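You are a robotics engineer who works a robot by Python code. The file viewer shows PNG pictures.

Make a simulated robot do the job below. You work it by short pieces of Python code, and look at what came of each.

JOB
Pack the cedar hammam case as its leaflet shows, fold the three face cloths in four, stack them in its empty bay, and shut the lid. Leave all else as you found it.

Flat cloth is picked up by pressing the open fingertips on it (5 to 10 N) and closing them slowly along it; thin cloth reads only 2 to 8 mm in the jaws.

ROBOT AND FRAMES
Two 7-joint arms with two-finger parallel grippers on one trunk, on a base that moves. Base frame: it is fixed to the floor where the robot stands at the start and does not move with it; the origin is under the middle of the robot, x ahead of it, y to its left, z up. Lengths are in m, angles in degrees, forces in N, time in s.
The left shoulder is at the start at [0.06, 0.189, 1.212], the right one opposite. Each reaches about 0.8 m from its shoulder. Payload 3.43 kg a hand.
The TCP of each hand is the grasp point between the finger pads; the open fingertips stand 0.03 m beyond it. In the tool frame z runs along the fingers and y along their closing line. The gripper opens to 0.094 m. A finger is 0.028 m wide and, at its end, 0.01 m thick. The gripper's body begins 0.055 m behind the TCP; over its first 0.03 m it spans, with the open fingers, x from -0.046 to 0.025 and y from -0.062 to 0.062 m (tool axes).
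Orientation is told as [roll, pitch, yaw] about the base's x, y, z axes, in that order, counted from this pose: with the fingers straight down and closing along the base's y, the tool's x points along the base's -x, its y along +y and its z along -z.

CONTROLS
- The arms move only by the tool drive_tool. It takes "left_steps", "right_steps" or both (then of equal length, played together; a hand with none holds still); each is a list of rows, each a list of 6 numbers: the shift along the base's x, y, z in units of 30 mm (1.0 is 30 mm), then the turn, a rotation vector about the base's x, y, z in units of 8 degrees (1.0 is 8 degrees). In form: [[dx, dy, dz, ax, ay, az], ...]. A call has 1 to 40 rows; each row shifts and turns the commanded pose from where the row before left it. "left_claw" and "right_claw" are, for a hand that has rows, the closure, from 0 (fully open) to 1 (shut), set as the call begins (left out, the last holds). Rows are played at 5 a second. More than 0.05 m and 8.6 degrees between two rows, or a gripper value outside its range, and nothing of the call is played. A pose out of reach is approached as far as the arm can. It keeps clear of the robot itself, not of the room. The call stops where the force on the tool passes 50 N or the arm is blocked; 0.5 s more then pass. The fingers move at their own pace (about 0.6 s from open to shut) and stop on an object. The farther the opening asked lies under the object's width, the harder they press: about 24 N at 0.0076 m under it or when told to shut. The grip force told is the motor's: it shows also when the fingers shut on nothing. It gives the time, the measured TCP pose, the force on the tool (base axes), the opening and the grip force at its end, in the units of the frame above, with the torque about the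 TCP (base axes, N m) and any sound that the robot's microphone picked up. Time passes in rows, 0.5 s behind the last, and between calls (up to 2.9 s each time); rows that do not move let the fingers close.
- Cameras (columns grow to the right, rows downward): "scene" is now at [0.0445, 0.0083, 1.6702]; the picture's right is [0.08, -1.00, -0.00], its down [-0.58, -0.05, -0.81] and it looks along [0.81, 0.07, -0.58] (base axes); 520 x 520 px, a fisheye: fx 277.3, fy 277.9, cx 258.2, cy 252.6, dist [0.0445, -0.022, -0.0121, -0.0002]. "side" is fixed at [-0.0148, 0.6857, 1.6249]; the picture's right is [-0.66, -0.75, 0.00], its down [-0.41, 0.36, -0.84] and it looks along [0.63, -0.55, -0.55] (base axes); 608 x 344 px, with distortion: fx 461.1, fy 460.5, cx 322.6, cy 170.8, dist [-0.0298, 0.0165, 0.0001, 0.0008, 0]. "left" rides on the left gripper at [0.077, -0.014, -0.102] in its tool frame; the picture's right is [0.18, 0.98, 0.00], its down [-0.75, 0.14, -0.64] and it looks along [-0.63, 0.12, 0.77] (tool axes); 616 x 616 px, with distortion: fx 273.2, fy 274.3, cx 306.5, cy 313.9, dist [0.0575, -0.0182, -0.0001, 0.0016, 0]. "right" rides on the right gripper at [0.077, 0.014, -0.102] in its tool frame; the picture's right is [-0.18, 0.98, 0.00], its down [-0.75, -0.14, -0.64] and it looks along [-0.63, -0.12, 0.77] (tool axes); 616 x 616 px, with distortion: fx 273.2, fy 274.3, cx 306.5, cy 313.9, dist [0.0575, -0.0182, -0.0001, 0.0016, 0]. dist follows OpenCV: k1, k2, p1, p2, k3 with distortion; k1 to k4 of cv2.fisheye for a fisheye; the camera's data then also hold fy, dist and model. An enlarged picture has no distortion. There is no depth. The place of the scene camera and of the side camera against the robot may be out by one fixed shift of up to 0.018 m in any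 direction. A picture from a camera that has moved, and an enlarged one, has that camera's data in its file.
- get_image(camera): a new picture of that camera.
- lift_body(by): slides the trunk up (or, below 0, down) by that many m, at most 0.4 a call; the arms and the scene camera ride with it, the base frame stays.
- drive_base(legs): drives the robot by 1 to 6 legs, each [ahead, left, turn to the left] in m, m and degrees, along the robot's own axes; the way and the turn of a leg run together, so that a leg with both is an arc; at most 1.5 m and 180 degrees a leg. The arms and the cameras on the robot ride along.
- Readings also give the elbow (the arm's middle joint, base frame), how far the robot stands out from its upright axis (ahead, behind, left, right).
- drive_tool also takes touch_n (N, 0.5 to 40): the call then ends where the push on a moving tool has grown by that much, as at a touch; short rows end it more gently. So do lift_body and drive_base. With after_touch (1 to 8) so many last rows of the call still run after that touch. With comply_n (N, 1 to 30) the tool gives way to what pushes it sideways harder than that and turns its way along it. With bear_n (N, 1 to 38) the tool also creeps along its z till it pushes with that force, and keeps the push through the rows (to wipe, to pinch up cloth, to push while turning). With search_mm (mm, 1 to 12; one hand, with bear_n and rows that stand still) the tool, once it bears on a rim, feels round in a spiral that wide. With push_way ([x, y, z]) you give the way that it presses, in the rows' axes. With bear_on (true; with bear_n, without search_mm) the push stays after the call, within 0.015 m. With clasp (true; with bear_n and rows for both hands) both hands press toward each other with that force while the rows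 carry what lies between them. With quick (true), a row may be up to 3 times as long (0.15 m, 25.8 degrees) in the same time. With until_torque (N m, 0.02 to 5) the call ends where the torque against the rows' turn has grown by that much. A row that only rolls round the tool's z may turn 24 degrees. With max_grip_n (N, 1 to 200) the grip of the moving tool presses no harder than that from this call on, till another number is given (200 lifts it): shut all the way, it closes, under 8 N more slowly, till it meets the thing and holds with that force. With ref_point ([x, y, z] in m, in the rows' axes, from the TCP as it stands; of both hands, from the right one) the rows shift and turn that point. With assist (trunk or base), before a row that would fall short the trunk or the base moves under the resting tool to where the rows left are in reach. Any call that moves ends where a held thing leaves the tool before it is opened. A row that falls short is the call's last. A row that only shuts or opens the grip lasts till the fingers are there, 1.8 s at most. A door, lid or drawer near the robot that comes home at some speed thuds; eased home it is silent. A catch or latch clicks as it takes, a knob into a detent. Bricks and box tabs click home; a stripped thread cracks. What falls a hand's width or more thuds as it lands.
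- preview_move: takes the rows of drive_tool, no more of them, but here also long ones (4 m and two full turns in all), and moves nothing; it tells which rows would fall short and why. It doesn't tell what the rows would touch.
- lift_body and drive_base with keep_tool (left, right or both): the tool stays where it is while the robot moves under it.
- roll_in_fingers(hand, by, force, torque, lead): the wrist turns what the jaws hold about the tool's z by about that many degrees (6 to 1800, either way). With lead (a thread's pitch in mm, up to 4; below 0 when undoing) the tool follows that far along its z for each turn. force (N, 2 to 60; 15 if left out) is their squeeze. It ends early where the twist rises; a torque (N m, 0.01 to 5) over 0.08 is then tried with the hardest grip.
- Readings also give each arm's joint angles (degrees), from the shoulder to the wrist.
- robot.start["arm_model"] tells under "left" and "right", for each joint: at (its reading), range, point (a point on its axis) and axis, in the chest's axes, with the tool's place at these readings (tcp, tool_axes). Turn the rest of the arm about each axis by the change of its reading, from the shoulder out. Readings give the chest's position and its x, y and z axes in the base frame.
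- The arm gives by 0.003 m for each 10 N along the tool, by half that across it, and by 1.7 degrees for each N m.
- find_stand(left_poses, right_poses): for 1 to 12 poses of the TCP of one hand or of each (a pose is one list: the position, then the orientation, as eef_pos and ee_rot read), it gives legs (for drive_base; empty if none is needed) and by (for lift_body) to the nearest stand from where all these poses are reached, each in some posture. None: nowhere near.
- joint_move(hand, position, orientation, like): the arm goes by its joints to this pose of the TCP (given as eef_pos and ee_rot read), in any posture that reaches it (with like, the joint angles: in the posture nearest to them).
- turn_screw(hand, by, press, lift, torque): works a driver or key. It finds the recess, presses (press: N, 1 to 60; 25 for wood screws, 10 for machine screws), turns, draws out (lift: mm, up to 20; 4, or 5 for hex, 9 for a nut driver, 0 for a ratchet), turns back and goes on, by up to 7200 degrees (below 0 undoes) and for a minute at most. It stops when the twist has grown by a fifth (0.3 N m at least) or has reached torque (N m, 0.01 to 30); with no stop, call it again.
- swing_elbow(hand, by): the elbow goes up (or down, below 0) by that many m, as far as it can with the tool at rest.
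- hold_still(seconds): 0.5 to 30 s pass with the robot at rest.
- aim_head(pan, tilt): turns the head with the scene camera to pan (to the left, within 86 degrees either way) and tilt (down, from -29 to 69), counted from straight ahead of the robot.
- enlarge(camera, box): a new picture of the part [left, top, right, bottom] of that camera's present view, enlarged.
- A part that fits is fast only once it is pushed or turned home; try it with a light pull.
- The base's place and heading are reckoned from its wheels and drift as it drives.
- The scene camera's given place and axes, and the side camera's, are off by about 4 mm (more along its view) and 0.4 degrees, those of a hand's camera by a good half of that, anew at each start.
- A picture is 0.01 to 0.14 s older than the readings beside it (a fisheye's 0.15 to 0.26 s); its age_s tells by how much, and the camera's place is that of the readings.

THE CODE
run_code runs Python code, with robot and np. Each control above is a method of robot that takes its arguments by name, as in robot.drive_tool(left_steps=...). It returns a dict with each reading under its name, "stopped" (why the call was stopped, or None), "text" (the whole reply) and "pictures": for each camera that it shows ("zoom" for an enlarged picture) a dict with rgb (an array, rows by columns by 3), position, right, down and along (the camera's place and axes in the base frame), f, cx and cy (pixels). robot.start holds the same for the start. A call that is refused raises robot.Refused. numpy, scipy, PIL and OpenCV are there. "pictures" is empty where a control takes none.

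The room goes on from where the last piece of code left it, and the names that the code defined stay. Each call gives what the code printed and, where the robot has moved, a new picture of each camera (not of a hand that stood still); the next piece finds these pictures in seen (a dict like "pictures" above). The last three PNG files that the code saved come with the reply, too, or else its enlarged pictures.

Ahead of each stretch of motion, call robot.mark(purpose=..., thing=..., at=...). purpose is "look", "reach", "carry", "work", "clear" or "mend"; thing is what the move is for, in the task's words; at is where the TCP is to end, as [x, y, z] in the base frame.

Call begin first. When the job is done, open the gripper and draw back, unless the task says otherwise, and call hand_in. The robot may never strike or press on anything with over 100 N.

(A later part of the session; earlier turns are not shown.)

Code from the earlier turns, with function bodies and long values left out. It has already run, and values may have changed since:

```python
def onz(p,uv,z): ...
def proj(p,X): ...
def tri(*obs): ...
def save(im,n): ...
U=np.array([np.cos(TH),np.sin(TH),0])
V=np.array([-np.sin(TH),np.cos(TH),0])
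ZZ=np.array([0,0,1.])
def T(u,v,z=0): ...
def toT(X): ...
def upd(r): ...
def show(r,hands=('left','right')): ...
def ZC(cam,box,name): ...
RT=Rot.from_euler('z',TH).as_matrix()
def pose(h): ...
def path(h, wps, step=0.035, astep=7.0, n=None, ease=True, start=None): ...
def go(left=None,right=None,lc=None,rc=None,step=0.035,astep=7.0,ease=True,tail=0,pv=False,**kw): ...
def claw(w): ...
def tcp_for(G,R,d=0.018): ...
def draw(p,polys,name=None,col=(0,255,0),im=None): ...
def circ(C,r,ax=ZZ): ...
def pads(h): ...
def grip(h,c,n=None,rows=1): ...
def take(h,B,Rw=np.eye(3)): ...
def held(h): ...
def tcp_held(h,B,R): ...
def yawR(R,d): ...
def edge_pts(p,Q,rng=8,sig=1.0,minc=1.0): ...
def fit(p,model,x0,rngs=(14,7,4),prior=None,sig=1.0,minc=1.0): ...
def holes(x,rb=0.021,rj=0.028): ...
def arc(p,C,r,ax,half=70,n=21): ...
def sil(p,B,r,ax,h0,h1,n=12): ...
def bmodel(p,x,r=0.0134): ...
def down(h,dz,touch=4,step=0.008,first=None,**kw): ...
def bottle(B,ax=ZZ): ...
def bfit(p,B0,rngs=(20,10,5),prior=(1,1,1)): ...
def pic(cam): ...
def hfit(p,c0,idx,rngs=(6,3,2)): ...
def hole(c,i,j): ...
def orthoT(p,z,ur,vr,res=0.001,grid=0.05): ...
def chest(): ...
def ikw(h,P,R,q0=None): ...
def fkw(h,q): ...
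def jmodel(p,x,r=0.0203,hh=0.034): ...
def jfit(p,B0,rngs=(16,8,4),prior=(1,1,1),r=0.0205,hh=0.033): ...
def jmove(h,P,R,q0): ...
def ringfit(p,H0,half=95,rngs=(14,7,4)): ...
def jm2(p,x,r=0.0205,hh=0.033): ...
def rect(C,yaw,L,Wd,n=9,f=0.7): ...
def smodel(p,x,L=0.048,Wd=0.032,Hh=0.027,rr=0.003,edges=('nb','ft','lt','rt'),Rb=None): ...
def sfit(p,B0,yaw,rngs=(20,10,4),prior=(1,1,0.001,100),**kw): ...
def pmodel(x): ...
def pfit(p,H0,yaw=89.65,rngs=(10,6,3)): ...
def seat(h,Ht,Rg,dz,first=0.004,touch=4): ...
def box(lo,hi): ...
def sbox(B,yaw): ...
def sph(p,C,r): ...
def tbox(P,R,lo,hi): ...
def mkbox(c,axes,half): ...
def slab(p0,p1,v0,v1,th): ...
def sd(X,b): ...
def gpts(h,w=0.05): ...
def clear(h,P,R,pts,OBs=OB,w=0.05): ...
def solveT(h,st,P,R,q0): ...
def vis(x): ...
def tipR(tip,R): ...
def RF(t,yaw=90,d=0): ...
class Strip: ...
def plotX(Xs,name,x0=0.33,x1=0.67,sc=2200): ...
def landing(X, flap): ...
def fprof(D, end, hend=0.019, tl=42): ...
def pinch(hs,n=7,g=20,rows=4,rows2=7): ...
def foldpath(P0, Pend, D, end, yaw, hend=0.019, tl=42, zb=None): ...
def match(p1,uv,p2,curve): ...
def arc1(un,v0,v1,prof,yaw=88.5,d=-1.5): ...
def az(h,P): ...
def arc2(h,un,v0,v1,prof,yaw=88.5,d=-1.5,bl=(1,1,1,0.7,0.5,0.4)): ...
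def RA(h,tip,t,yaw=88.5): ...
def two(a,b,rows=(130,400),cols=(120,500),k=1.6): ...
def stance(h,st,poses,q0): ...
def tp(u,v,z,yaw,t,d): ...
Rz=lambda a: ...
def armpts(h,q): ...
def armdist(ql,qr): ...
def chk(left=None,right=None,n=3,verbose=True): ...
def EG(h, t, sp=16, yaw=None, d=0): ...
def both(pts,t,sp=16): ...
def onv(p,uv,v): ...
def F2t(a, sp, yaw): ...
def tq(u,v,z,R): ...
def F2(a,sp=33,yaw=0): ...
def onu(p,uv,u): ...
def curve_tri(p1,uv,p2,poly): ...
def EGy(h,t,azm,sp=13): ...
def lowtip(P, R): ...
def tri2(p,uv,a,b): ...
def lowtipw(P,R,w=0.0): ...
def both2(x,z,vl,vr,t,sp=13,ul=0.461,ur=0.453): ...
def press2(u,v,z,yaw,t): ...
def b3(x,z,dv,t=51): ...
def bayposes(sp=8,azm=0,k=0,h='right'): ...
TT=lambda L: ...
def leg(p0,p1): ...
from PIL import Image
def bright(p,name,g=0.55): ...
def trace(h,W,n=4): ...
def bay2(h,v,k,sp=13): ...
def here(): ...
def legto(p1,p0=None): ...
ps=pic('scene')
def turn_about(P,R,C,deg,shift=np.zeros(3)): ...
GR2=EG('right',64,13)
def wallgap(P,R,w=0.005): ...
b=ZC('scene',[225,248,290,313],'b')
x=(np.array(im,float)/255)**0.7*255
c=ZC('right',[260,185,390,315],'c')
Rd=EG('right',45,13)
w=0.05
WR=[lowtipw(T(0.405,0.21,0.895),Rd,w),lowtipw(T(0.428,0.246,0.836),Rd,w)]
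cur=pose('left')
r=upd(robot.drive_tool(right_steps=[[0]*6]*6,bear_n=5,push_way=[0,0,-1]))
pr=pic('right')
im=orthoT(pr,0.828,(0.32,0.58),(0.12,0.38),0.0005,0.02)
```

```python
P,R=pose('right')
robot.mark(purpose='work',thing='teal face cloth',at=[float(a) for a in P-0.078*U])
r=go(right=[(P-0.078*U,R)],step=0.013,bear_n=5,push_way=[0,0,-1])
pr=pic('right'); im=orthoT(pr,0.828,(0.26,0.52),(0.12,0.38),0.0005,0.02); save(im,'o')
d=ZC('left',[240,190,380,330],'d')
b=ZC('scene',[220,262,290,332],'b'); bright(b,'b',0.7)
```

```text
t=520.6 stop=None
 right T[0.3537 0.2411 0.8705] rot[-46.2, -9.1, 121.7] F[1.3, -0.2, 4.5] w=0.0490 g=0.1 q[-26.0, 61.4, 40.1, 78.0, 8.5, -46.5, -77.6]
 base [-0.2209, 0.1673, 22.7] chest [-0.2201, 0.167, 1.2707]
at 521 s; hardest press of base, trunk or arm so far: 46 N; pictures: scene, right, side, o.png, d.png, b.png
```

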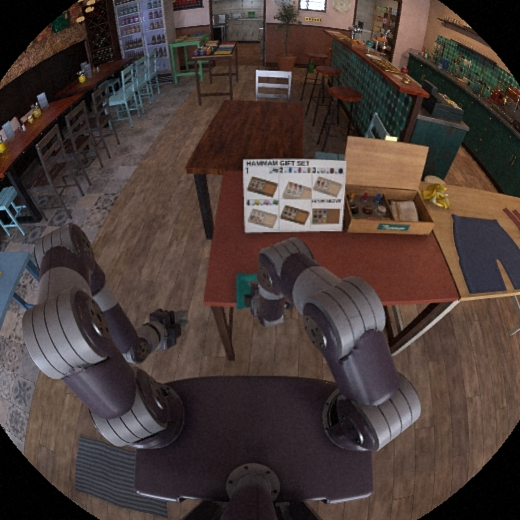

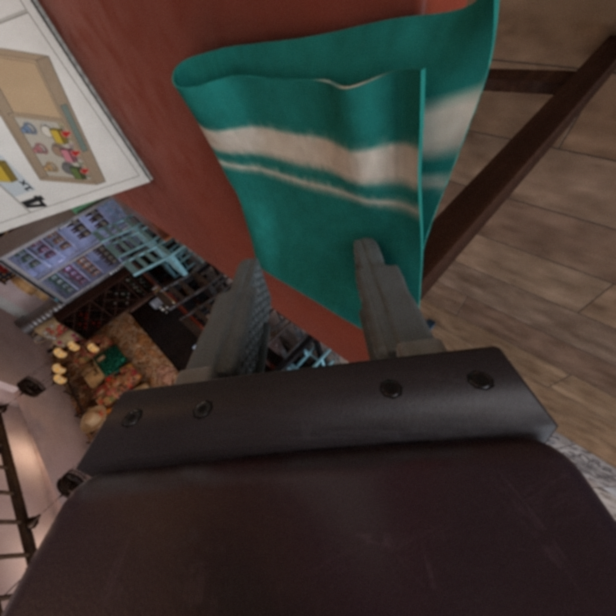

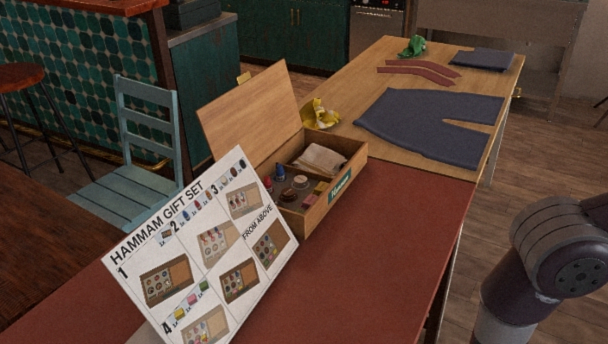

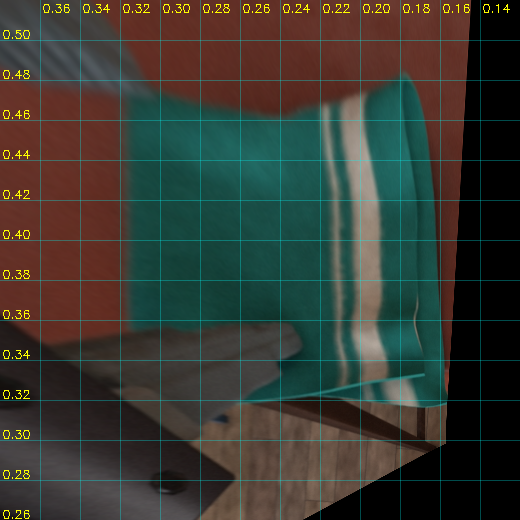

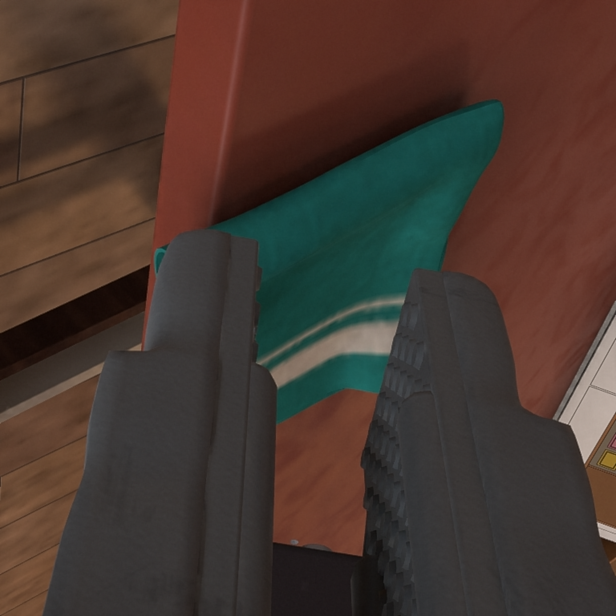

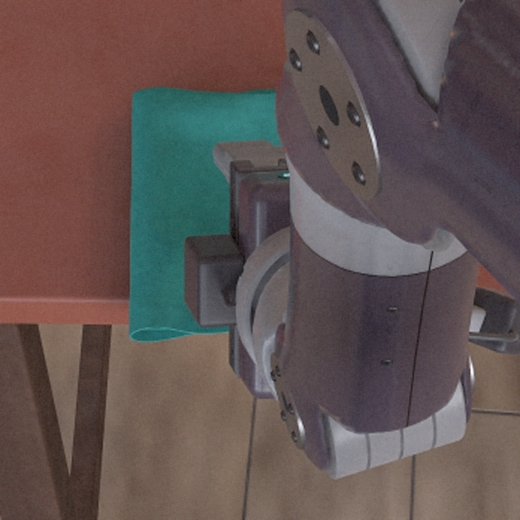

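```python
P,R=pose('right'); print(toT(P+0.03*R[:,2]))
WR=[(P+0.022*ZZ-0.006*U,R),tipR(T(0.328,0.245,0.886),EG('right',54,13)),tipR(T(0.296,0.244,0.86),EG('right',61,13)),tipR(T(0.302,0.243,0.826),GR2)]
cur=pose('left'); chk([cur]*len(WR),WR); go(right=WR,pv=True)
robot.mark(purpose='reach',thing='teal face cloth',at=[float(a) for a in tipR(T(0.348,0.243,0.84),GR2)[0]])
r=go(right=WR,rc=claw(0.06),step=0.022,astep=6)
c=ZC('right',[170,10,470,310],'c'); bright(c,'c',0.7)
```

```text
[0.3745 0.2479 0.85  ]
d 0.28 [31, 27, 60, 113, -43, -61, -93] 0.0 [-26, 57, 41, 82, 9, -47, -77] 0.0
d 0.272 [31, 27, 60, 113, -43, -61, -93] 0.0 [-32, 55, 48, 87, 15, -65, -78] 0.0
d 0.271 [31, 27, 60, 113, -43, -61, -93] 0.0 [-38, 64, 52, 81, 22, -77, -76] 0.0
d 0.265 [31, 27, 60, 113, -43, -61, -93] 0.0 [-38, 74, 50, 71, 22, -79, -77] 0.0
min arm distance 0.265
6 every row is in reach
t=522.6 stop=None
 right T[0.2744 0.2354 0.8365] rot[-64.5, -5.6, 123.6] F[-0.6, -0.6, -0.2] w=0.0598 g=0.0 q[-38.5, 74.4, 50.4, 70.9, 22.9, -79.0, -77.1]
 base [-0.2209, 0.1673, 22.7] chest [-0.2201, 0.1671, 1.2707]
at 523 s; hardest press of base, trunk or arm so far: 46 N; pictures: scene, right, side, c.png
```

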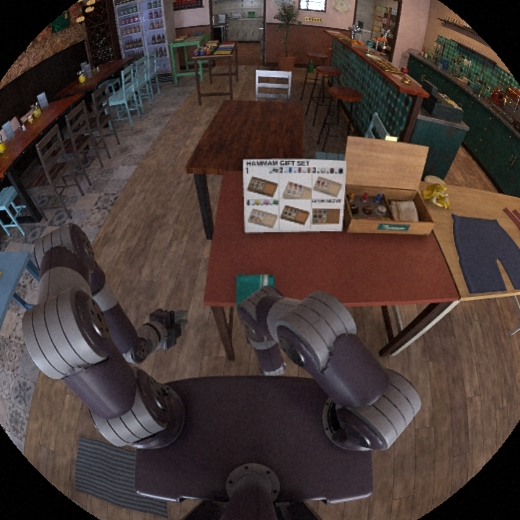

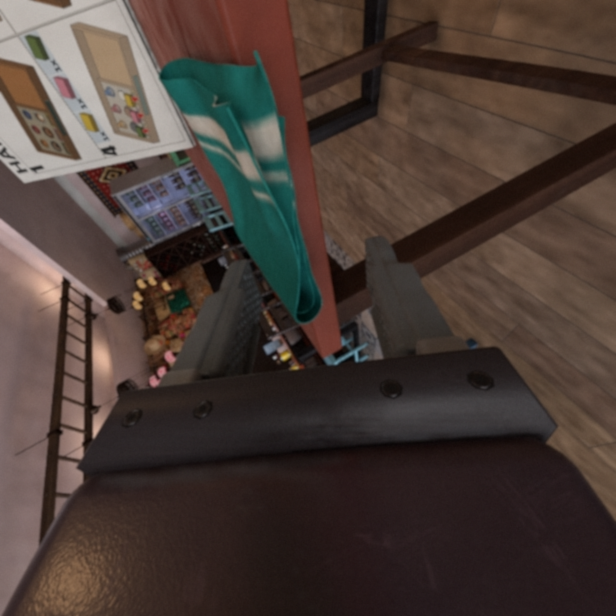

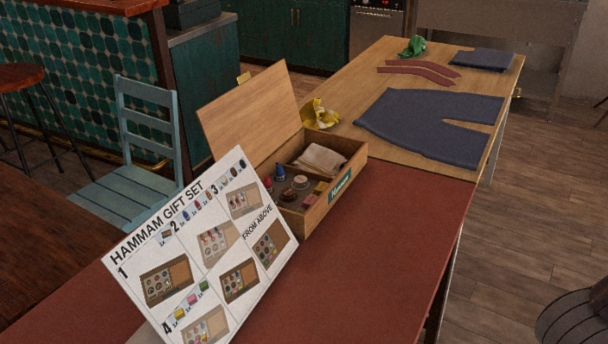

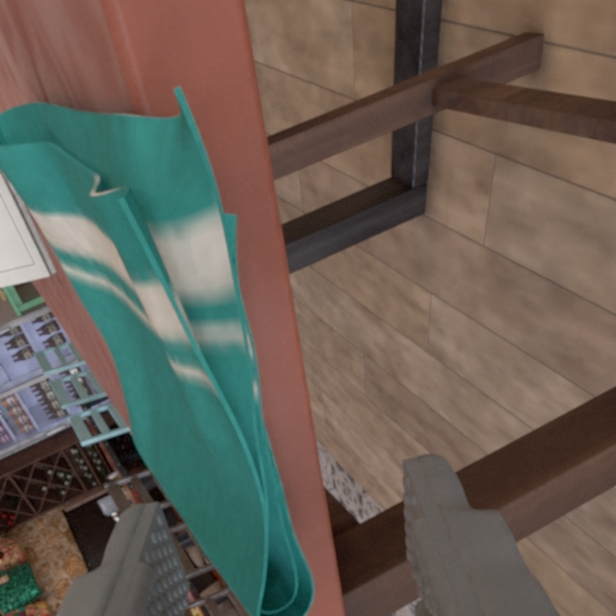

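```python
print('face',[np.round(toT(x),4) for x in onz(c,[[248,30],[288,260],[318,450],[343,600]],0.790)])
print('top edge',[np.round(toT(x),4) for x in onz(c,[[115,20],[135,90]],0.819)])
c2=ZC('right',[250,100,350,220],'c2'); bright(c2,'c2',0.6)
c3=ZC('right',[255,210,365,330],'c3'); bright(c3,'c3',0.6)
d=ZC('left',[240,200,350,310],'d'); bright(d,'d',0.6)
```

```text
face [array([0.3446, 0.1557, 0.79  ]), array([0.3428, 0.1986, 0.79  ]), array([0.3427, 0.2592, 0.79  ]), array([0.3412, 0.3425, 0.79  ])]
top edge [array([0.3358, 0.1477, 0.819 ]), array([0.3359, 0.157 , 0.819 ])]
at 523 s; hardest press of base, trunk or arm so far: 46 N; pictures: c2.png, c3.png, d.png
```

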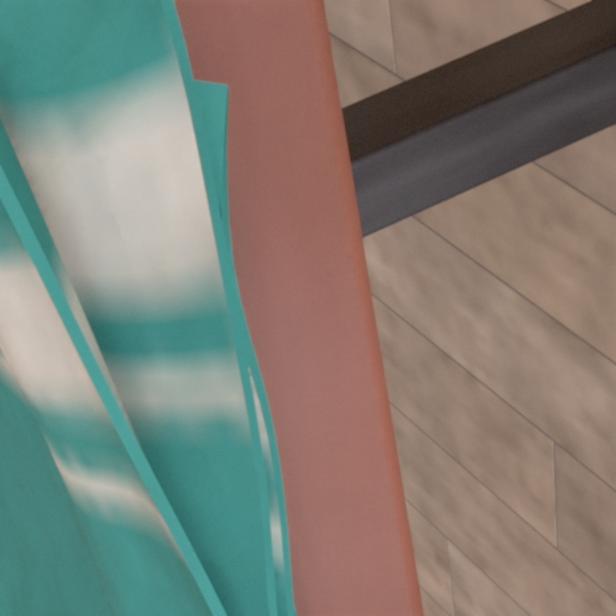

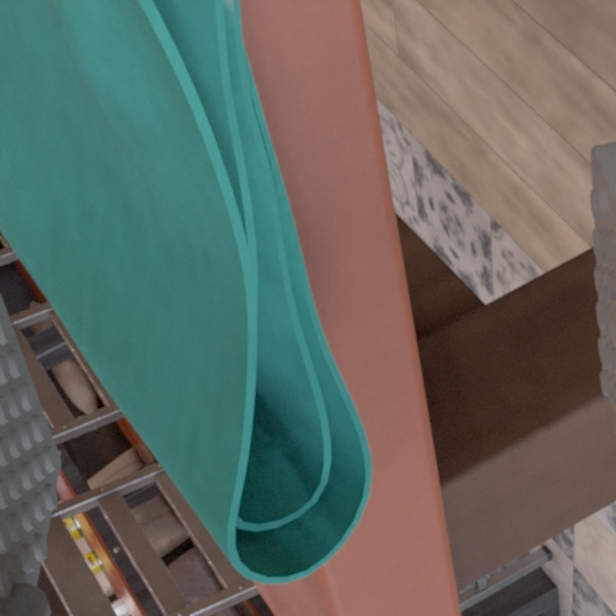

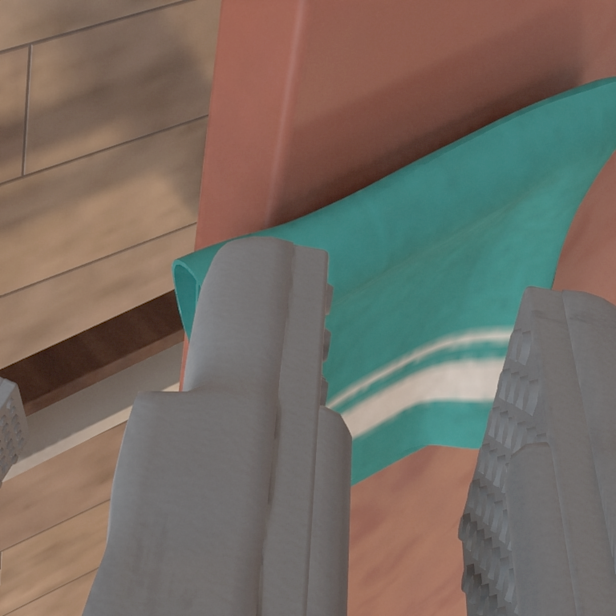

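```python
WR=[tipR(T(0.33,0.243,0.824),GR2),tipR(T(0.347,0.243,0.826),GR2),tipR(T(0.3485,0.243,0.84),GR2)]
r=go(right=WR,step=0.012,touch_n=4)
c=ZC('right',[220,120,440,340],'c'); bright(c,'c',0.7)
```

```text
t=525.4 stop=None
 right T[0.3221 0.2366 0.853 ] rot[-64.3, -5.6, 124.1] F[-0.6, -0.8, -0.6] w=0.0598 g=0.1 q[-31.7, 71.5, 47.3, 70.6, 16.6, -73.5, -80.8]
 base [-0.2209, 0.1673, 22.7] chest [-0.2201, 0.1671, 1.2707]
at 525 s; hardest press of base, trunk or arm so far: 46 N; pictures: scene, right, side, c.png
```

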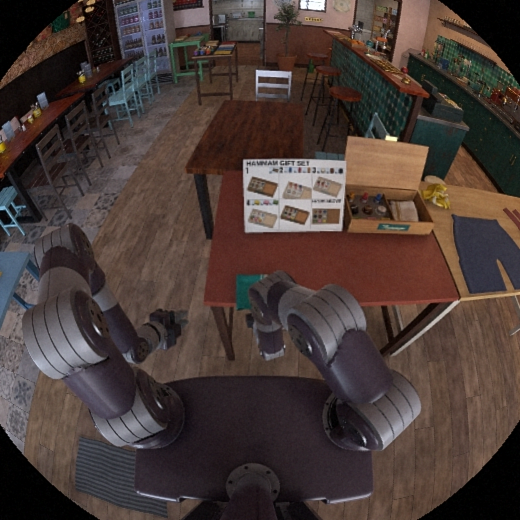

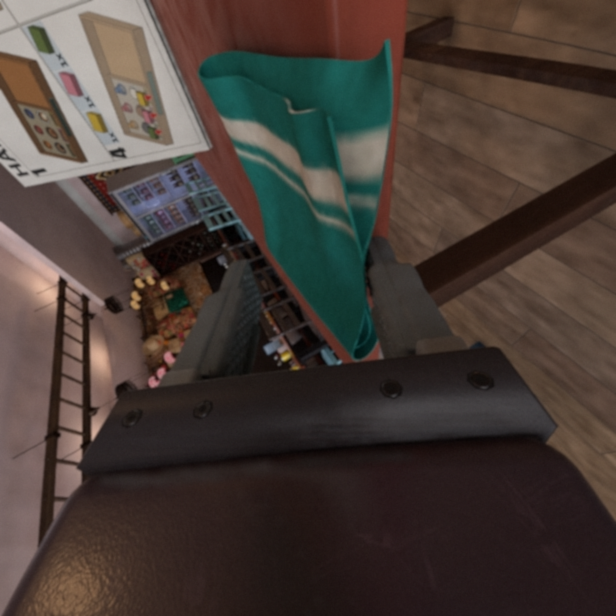

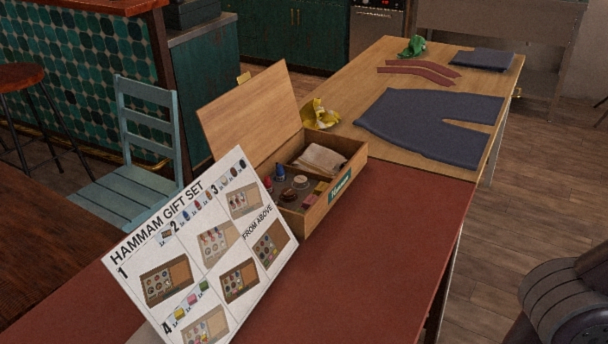

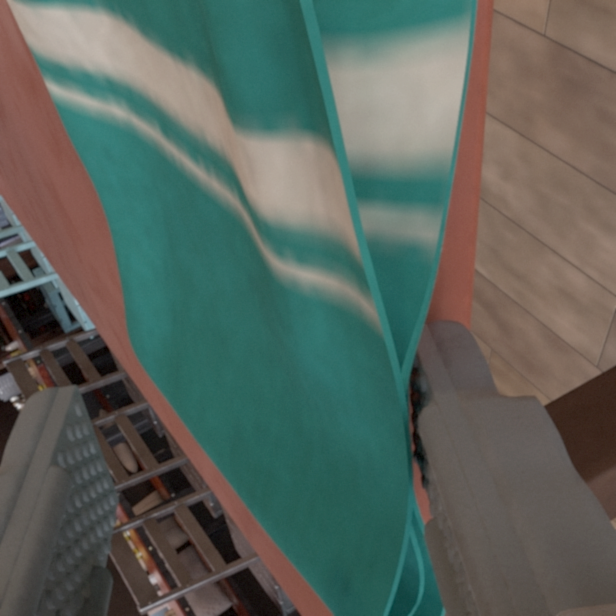

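```python
r=grip('right',1.0,n=16)
c=ZC('right',[220,130,400,310],'c'); bright(c,'c',0.7)
```

```text
t=528.1 stop=None
 right T[0.3223 0.2366 0.8533] rot[-64.1, -5.5, 124.1] F[-0.3, -0.6, -0.2] w=0.0054 g=14.5 q[-31.7, 71.4, 47.3, 70.7, 16.6, -73.3, -80.9]
 base [-0.2209, 0.1673, 22.7] chest [-0.22, 0.1672, 1.2707]
  ! left_mean force: [-0.39, -0.32, 0.48]
  ! right_mean force: [-0.49, -0.82, -0.23]
at 528 s; hardest press of base, trunk or arm so far: 46 N; pictures: scene, right, side, c.png
```

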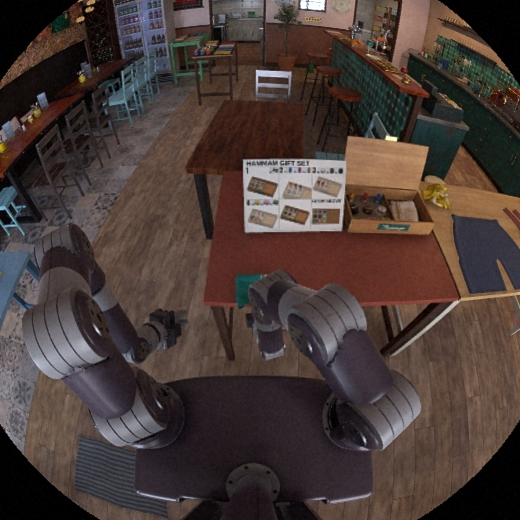

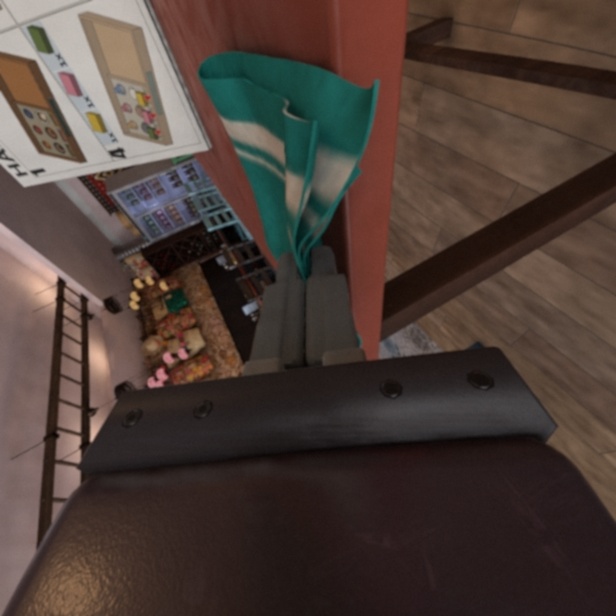

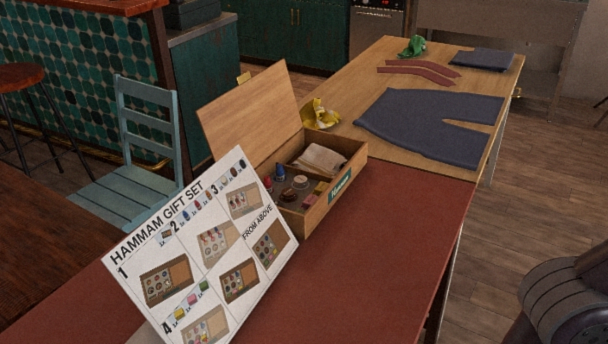

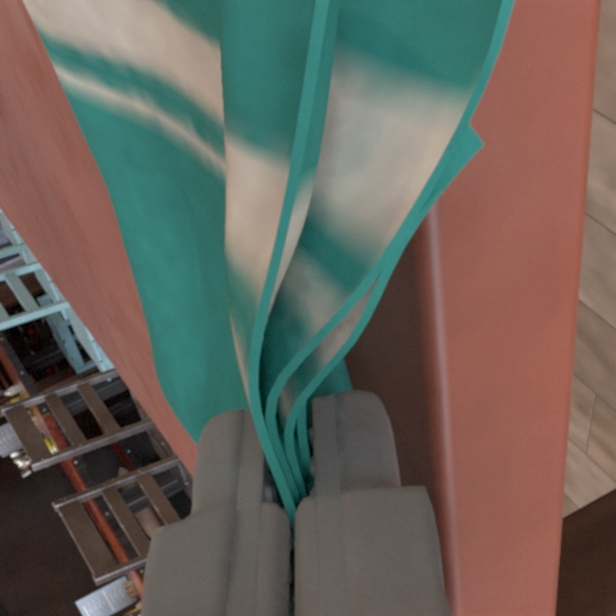

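```python
WR=[tipR(T(0.355,0.243,0.885),EG('right',60,13)),tipR(T(0.39,0.228,0.97),EG('right',52,13)),tipR(T(0.41,0.15,1.055),EG('right',46,13)),tipR(T(0.415,0.045,1.08),EG('right',44,13))]
cur=pose('left'); chk([cur]*len(WR),WR); go(right=WR,pv=True)
robot.mark(purpose='carry',thing='teal face cloth',at=[float(a) for a in WR[-1][0]])
r=go(right=WR,step=0.025)
c=ZC('right',[200,20,520,340],'c'); bright(c,'c',0.7)
P,R=pose('right'); px=proj(pic('side'),P+0.03*R[:,2]-0.04*ZZ)[0]; a=ZC('side',[int(px[0]-80),int(px[1]-55),int(px[0]+80),int(px[1]+55)],'a'); bright(a,'a',0.7)
b=ZC('scene',[275,215,355,295],'b'); bright(b,'b',0.7)
```

```text
d 0.279 [31, 27, 60, 113, -43, -61, -93] 0.0 [-30, 59, 48, 81, 15, -68, -80] 0.0
d 0.305 [31, 27, 60, 113, -43, -61, -93] 0.0 [-23, 40, 42, 94, 7, -50, -81] 0.0
d 0.377 [31, 27, 60, 113, -43, -61, -93] 0.0 [-8, 25, 35, 105, -13, -32, -73] 0.0
d 0.378 [31, 27, 60, 113, -43, -61, -93] 0.0 [10, 25, 26, 108, -44, -29, -57] 0.0
min arm distance 0.278
12 every row is in reach
t=532.3 stop=None
 right T[0.3942 0.0382 1.1   ] rot[-45.1, -9.5, 121.3] F[-0.4, -0.7, -0.2] w=0.0051 g=13.9 q[10.2, 23.6, 29.1, 106.7, -44.1, -29.1, -56.9]
 base [-0.2209, 0.1673, 22.7] chest [-0.2195, 0.1661, 1.2709]
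at 533 s; hardest press of base, trunk or arm so far: 46 N; pictures: scene, right, side, c.png, a.png, b.png
```

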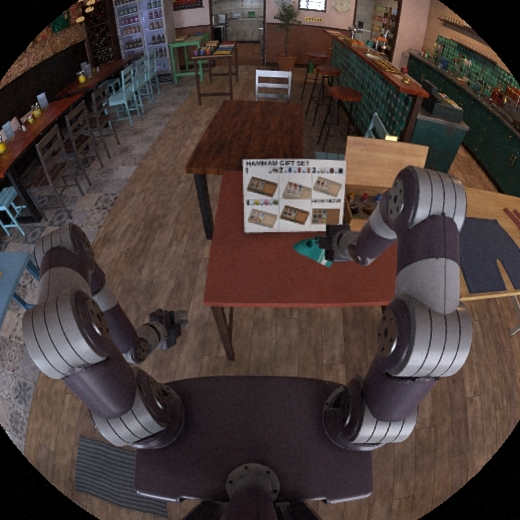

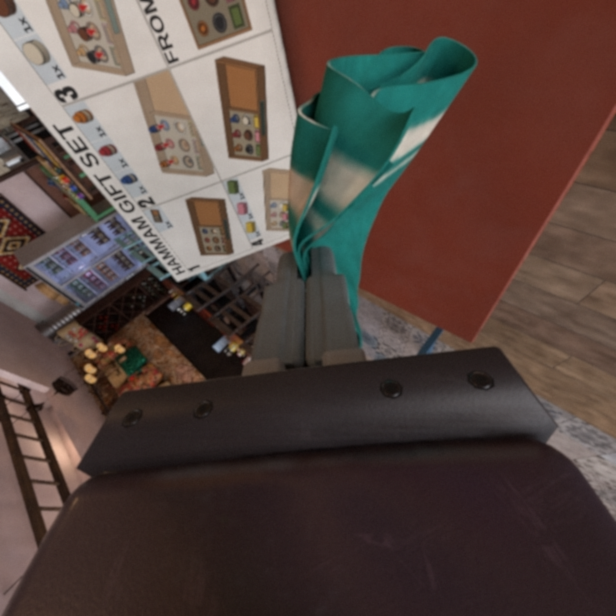

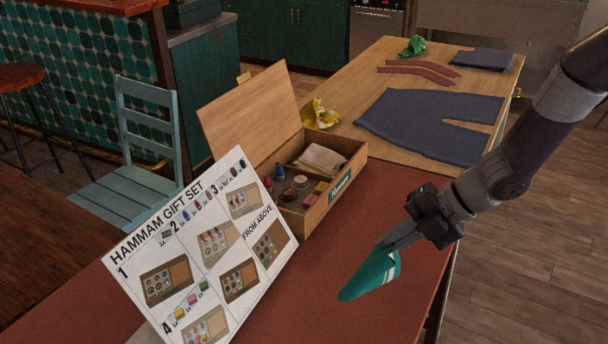

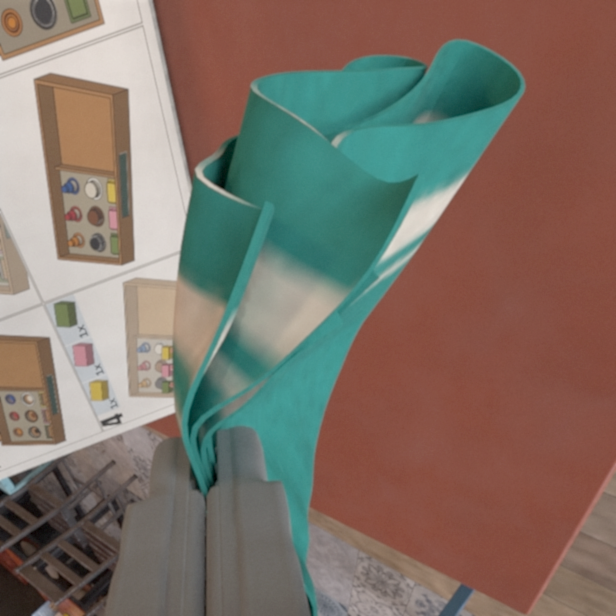

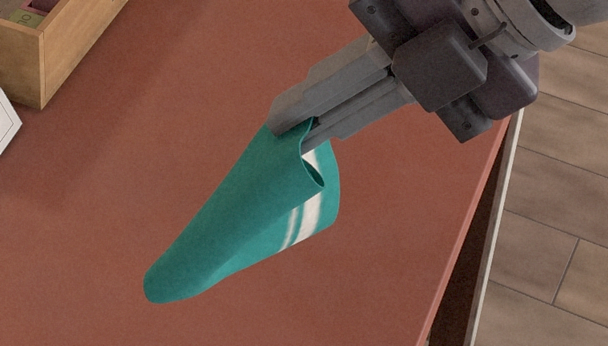

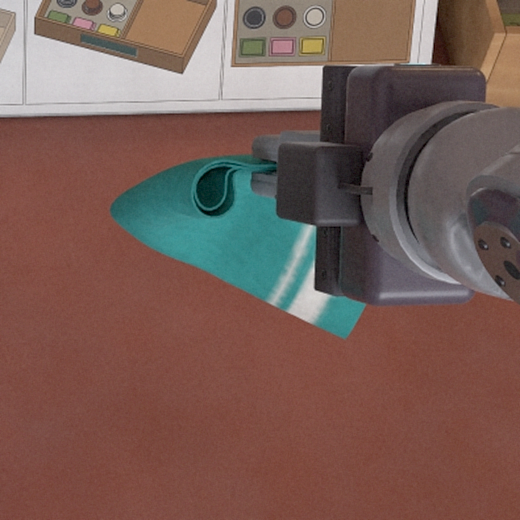

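```python
P,R=pose('right'); tip=toT(P+0.03*R[:,2]); print('tip',tip)
for nm,o in [('lower half BR',((a,[335,222]),(b,[345,338]))),('lower half BR2',((c,[523,88]),(b,[345,338]))),('spine bottom',((a,[148,295]),(b,[111,210]))),('spine top',((a,[322,188]),(b,[210,213])))]:
    X=tri(*o); print(nm,np.round(toT(X[0])-tip,3),X[1])
```

```text
tip [0.4146 0.045  1.0791]
lower half BR [-0.009 -0.048 -0.12 ] [1.2, 1.2]
lower half BR2 [-0.016 -0.05  -0.116] [5.3, 5.3]
spine bottom [ 0.067  0.07  -0.105] [0.1, 0.1]
spine top [-0.02   0.041 -0.003] [2.4, 2.4]
at 533 s; hardest press of base, trunk or arm so far: 46 N; pictures: none, as the robot has not moved
```

```python
P,R=pose('right'); h0=here()
robot.mark(purpose='carry',thing='teal face cloth',at=[float(a) for a in P+(0.185-h0[0])*U+(-0.28-h0[1])*V])
r=upd(robot.drive_base(legs=[legto((0.185,-0.28))])); show(r); print(here())
b=ZC('scene',[270,210,360,300],'b'); bright(b,'b',0.7)
a=ZC('side',[280,90,390,190],'a'); bright(a,'a',0.7)
```

```text
t=536.4 stop=None
 left T[ 0.5317 -0.0589  0.9802] rot[46.0, -11.2, -80.4] F[-0.3, -0.2, 0.8] w=0.0170 g=0.1 q[30.7, 26.8, 60.2, 113.5, -42.7, -61.0, -93.5]
 right T[ 0.7221 -0.4787  1.0998] rot[-45.0, -9.6, 120.8] F[-0.7, -0.8, 0.2] w=0.0051 g=14.1 q[10.2, 23.8, 29.0, 106.6, -44.3, -29.1, -56.7]
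 base [0.2771, -0.1867, 22.2] chest [0.2783, -0.183, 1.2708]
[ 0.186  -0.2776]
at 537 s; hardest press of base, trunk or arm so far: 46 N; pictures: scene, right, left, side, b.png, a.png
```

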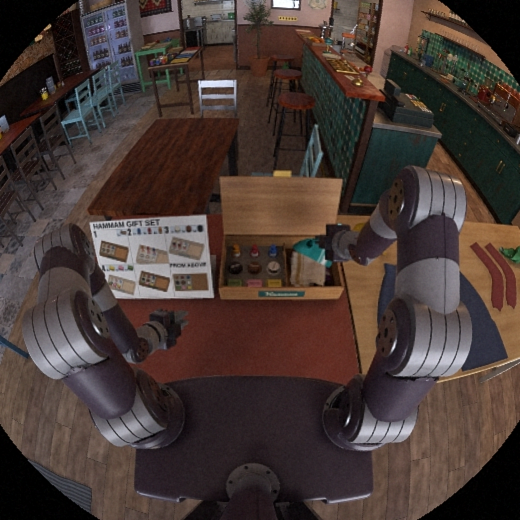

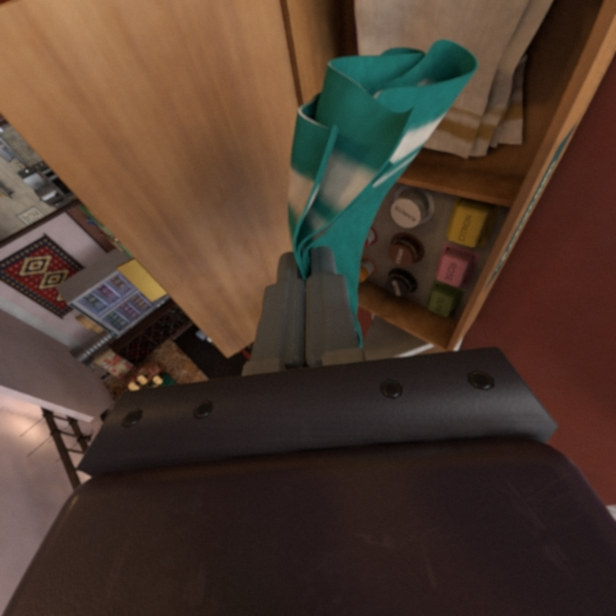

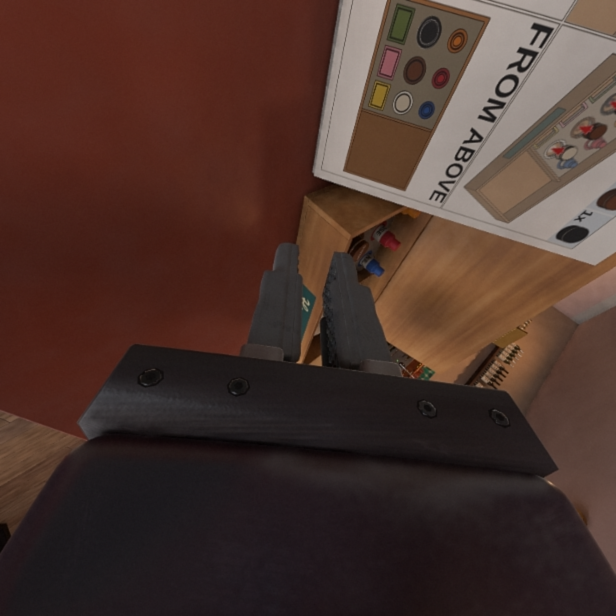

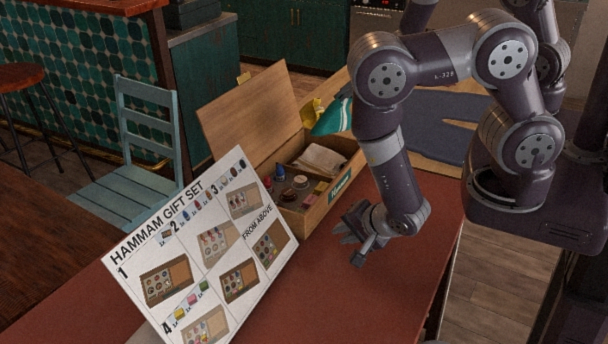

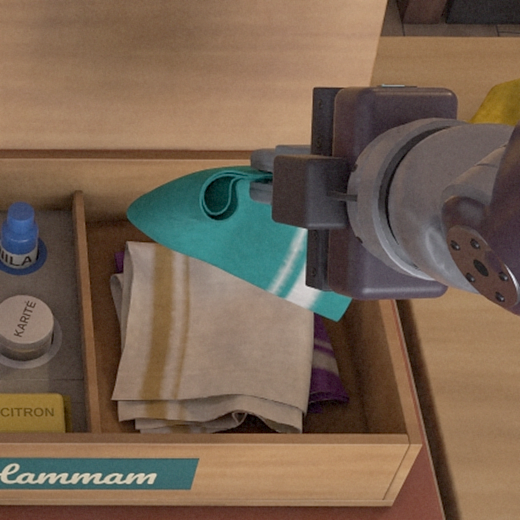

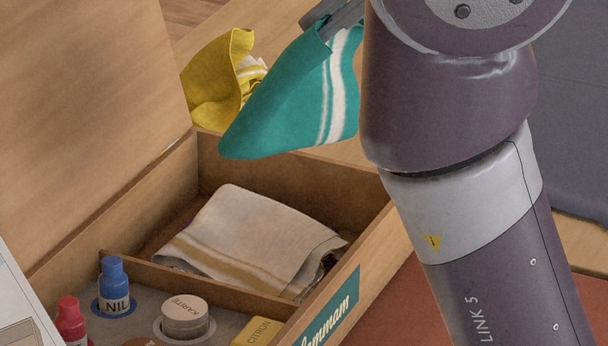

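```python
pr=pic('right')
print('scene wall',[np.round(toT(x),3) for x in onz(b,[[421,445],[408,435],[100,433]],0.902)])
print('rc front wall inner/outer',[np.round(toT(x),3) for x in onz(pr,[[590,40],[516,200],[452,335],[614,40]],0.902)])
print('rc back wall',[np.round(toT(x),3) for x in onz(pr,[[286,3],[302,100]],0.902)])
print('rc div',[np.round(toT(x),3) for x in onz(pr,[[410,177],[510,200]],0.865)])
for nm,o in [('cream far right',((a,[228,184]),(b,[305,238]))),('cream near right top',((a,[336,236]),(b,[304,412]))),('cream far left',((a,[153,256]),(b,[128,242]))),('cream near left top',((a,[277,297]),(b,[111,400])))]:
    X=tri(*o); print(nm,np.round(toT(X[0]),3),X[1])
print('cream near left in rc',np.round(toT(onz(pr,[467,157],0.843)),3))
```

```text
scene wall [array([ 0.687, -0.579,  0.902]), array([ 0.694, -0.572,  0.902]), array([ 0.696, -0.385,  0.902])]
rc front wall inner/outer [array([ 0.686, -0.516,  0.902]), array([ 0.686, -0.424,  0.902]), array([ 0.689, -0.219,  0.902]), array([ 0.676, -0.516,  0.902])]
rc back wall [array([ 0.905, -0.545,  0.902]), array([ 0.905, -0.479,  0.902])]
rc div [array([ 0.795, -0.402,  0.865]), array([ 0.696, -0.399,  0.865])]
cream far right [ 0.879 -0.545  0.861] [0.2, 0.2]
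cream near right top [ 0.753 -0.529  0.842] [4.3, 4.3]
cream far left [ 0.893 -0.424  0.842] [2.1, 2.1]
cream near left top [ 0.754 -0.4    0.852] [2.3, 2.3]
cream near left in rc [ 0.749 -0.419  0.843]
at 537 s; hardest press of base, trunk or arm so far: 46 N; pictures: none, as the robot has not moved
```

```python
WR=[tipR(T(0.81,-0.494,1.05),EG('right',43,13)),tipR(T(0.835,-0.497,1.0),EG('right',42,13)),tipR(T(0.868,-0.497,0.988),EG('right',41,13))]
go(right=WR,pv=True)
robot.mark(purpose='carry',thing='teal face cloth',at=[float(a) for a in WR[-1][0]])
r=go(right=WR,step=0.02)
b=ZC('scene',[270,210,360,300],'b'); bright(b,'b',0.7)
a=ZC('side',[260,100,360,200],'a'); bright(a,'a',0.7)
```

```text
6 every row is in reach
t=539.9 stop=None
 right T[ 0.8482 -0.5032  1.0108] rot[-41.9, -9.4, 120.9] F[-0.5, -0.9, 0.2] w=0.0051 g=13.8 q[10.3, 60.8, 9.2, 76.9, -73.8, -20.3, -25.6]
 base [0.2771, -0.1867, 22.2] chest [0.2781, -0.1825, 1.2708]
at 540 s; hardest press of base, trunk or arm so far: 46 N; pictures: scene, right, side, b.png, a.png
```

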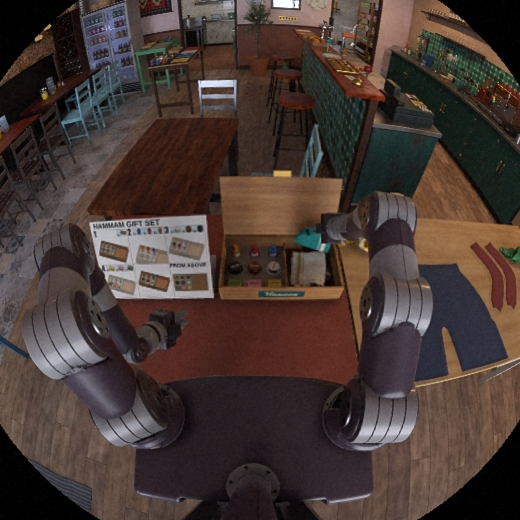

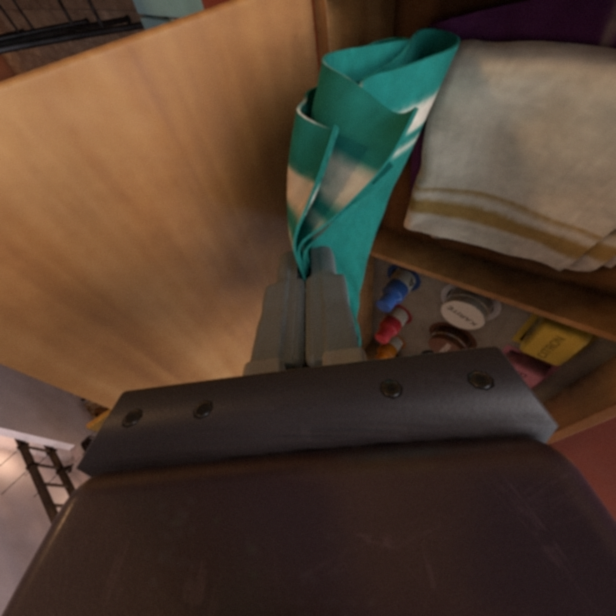

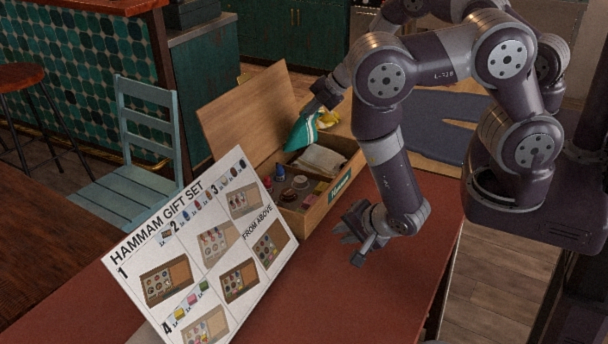

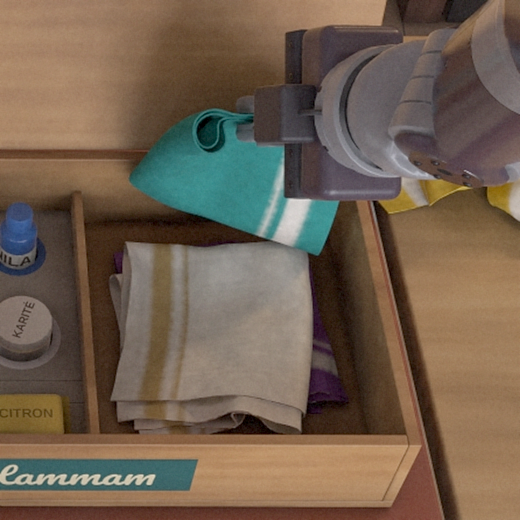

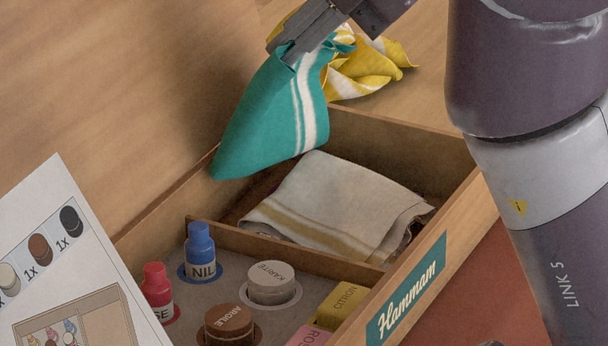

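```python
WR=[tipR(T(0.866,-0.496,0.973),EG('right',41,13)),tipR(T(0.84,-0.495,0.958),EG('right',42,13)),tipR(T(0.805,-0.494,0.937),EG('right',43,13))]
robot.mark(purpose='carry',thing='teal face cloth',at=[float(a) for a in WR[-1][0]])
r=go(right=WR,step=0.013)
b=ZC('scene',[280,228,345,293],'b'); bright(b,'b',0.7)
a=ZC('side',[275,115,355,185],'a'); bright(a,'a',0.7)
```

```text
t=542.2 stop=None
 right T[ 0.7846 -0.5006  0.9573] rot[-43.6, -9.7, 121.2] F[-0.3, -1.0, 0.2] w=0.0051 g=14.0 q[11.9, 54.3, 28.1, 79.1, -46.4, -29.9, -57.0]
 base [0.2771, -0.1867, 22.2] chest [0.2781, -0.1826, 1.2708]
at 542 s; hardest press of base, trunk or arm so far: 46 N; pictures: scene, right, side, b.png, a.png
```

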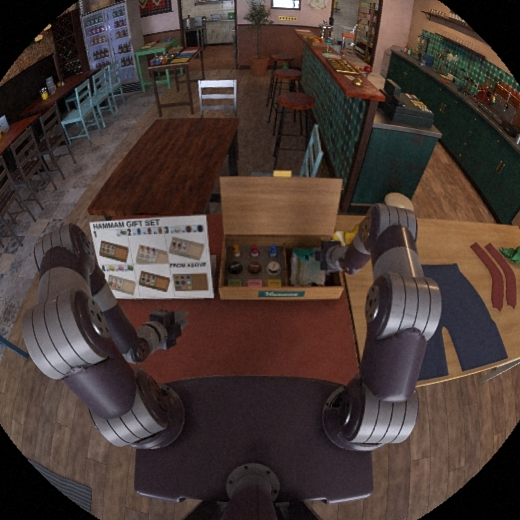

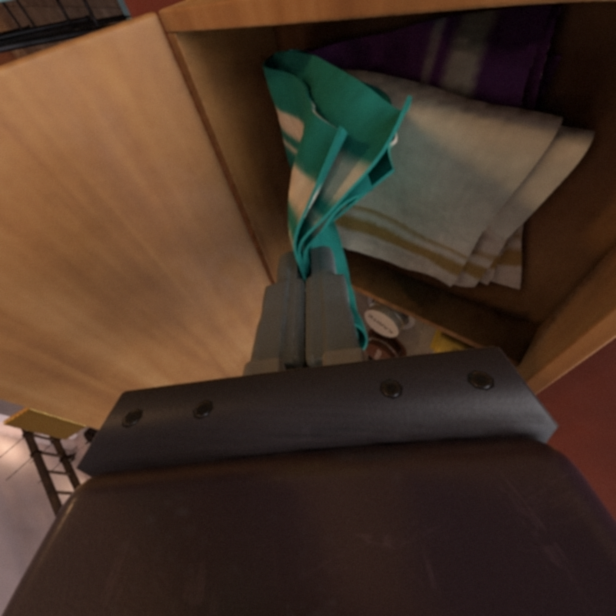

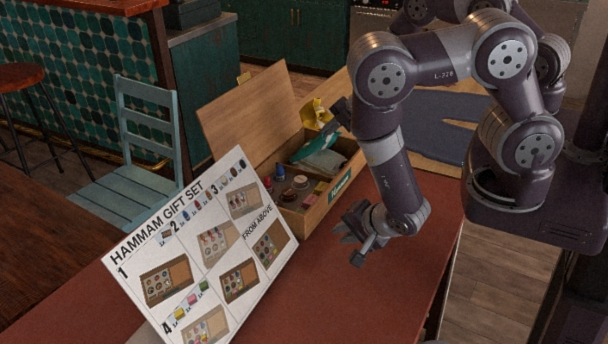

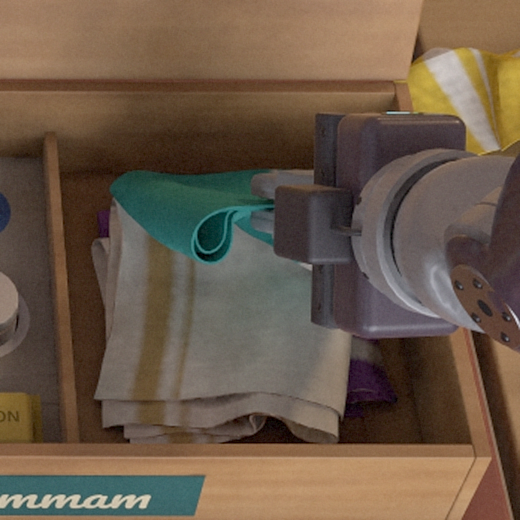

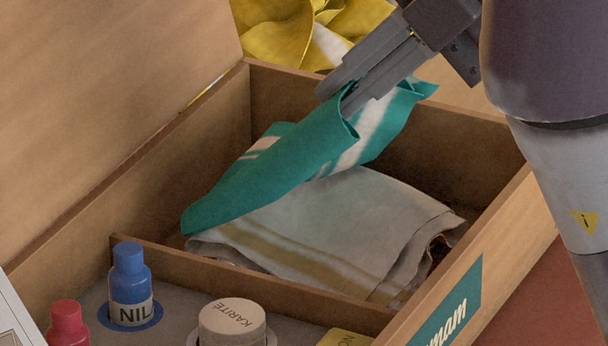

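```python
WR=[tipR(T(0.78,-0.493,0.915),EG('right',45,13)),tipR(T(0.765,-0.492,0.895),EG('right',46,13)),tipR(T(0.76,-0.492,0.882),EG('right',46,13))]
def wallgap(P,R,w=0.005):
    G=gpts('right',w); X=toT(P)+G[:,:3]@(RT.T@R).T
    dx=np.maximum(np.maximum(X[:,0]-0.686,0.677-X[:,0]),0); return round(float((np.hypot(dx,np.maximum(X[:,2]-0.902,0))-G[:,3]).min()),4)
print([wallgap(*p) for p in WR])
robot.mark(purpose='carry',thing='teal face cloth',at=[float(a) for a in WR[-1][0]])
r=go(right=WR,step=0.011,touch_n=6)
b=ZC('scene',[280,228,345,293],'b'); bright(b,'b',0.7)
a=ZC('side',[275,120,355,190],'a'); bright(a,'a',0.7)
```

```text
[0.0266, 0.0092, 0.0058]
t=545.9 stop=None
 right T[ 0.7392 -0.4988  0.9033] rot[-46.6, -9.2, 121.5] F[-0.4, -0.5, 0.2] w=0.0051 g=14.5 q[13.2, 57.7, 37.5, 77.7, -35.1, -41.4, -71.9]
 base [0.2771, -0.1867, 22.2] chest [0.278, -0.1826, 1.2708]
at 546 s; hardest press of base, trunk or arm so far: 46 N; pictures: scene, right, side, b.png, a.png
```

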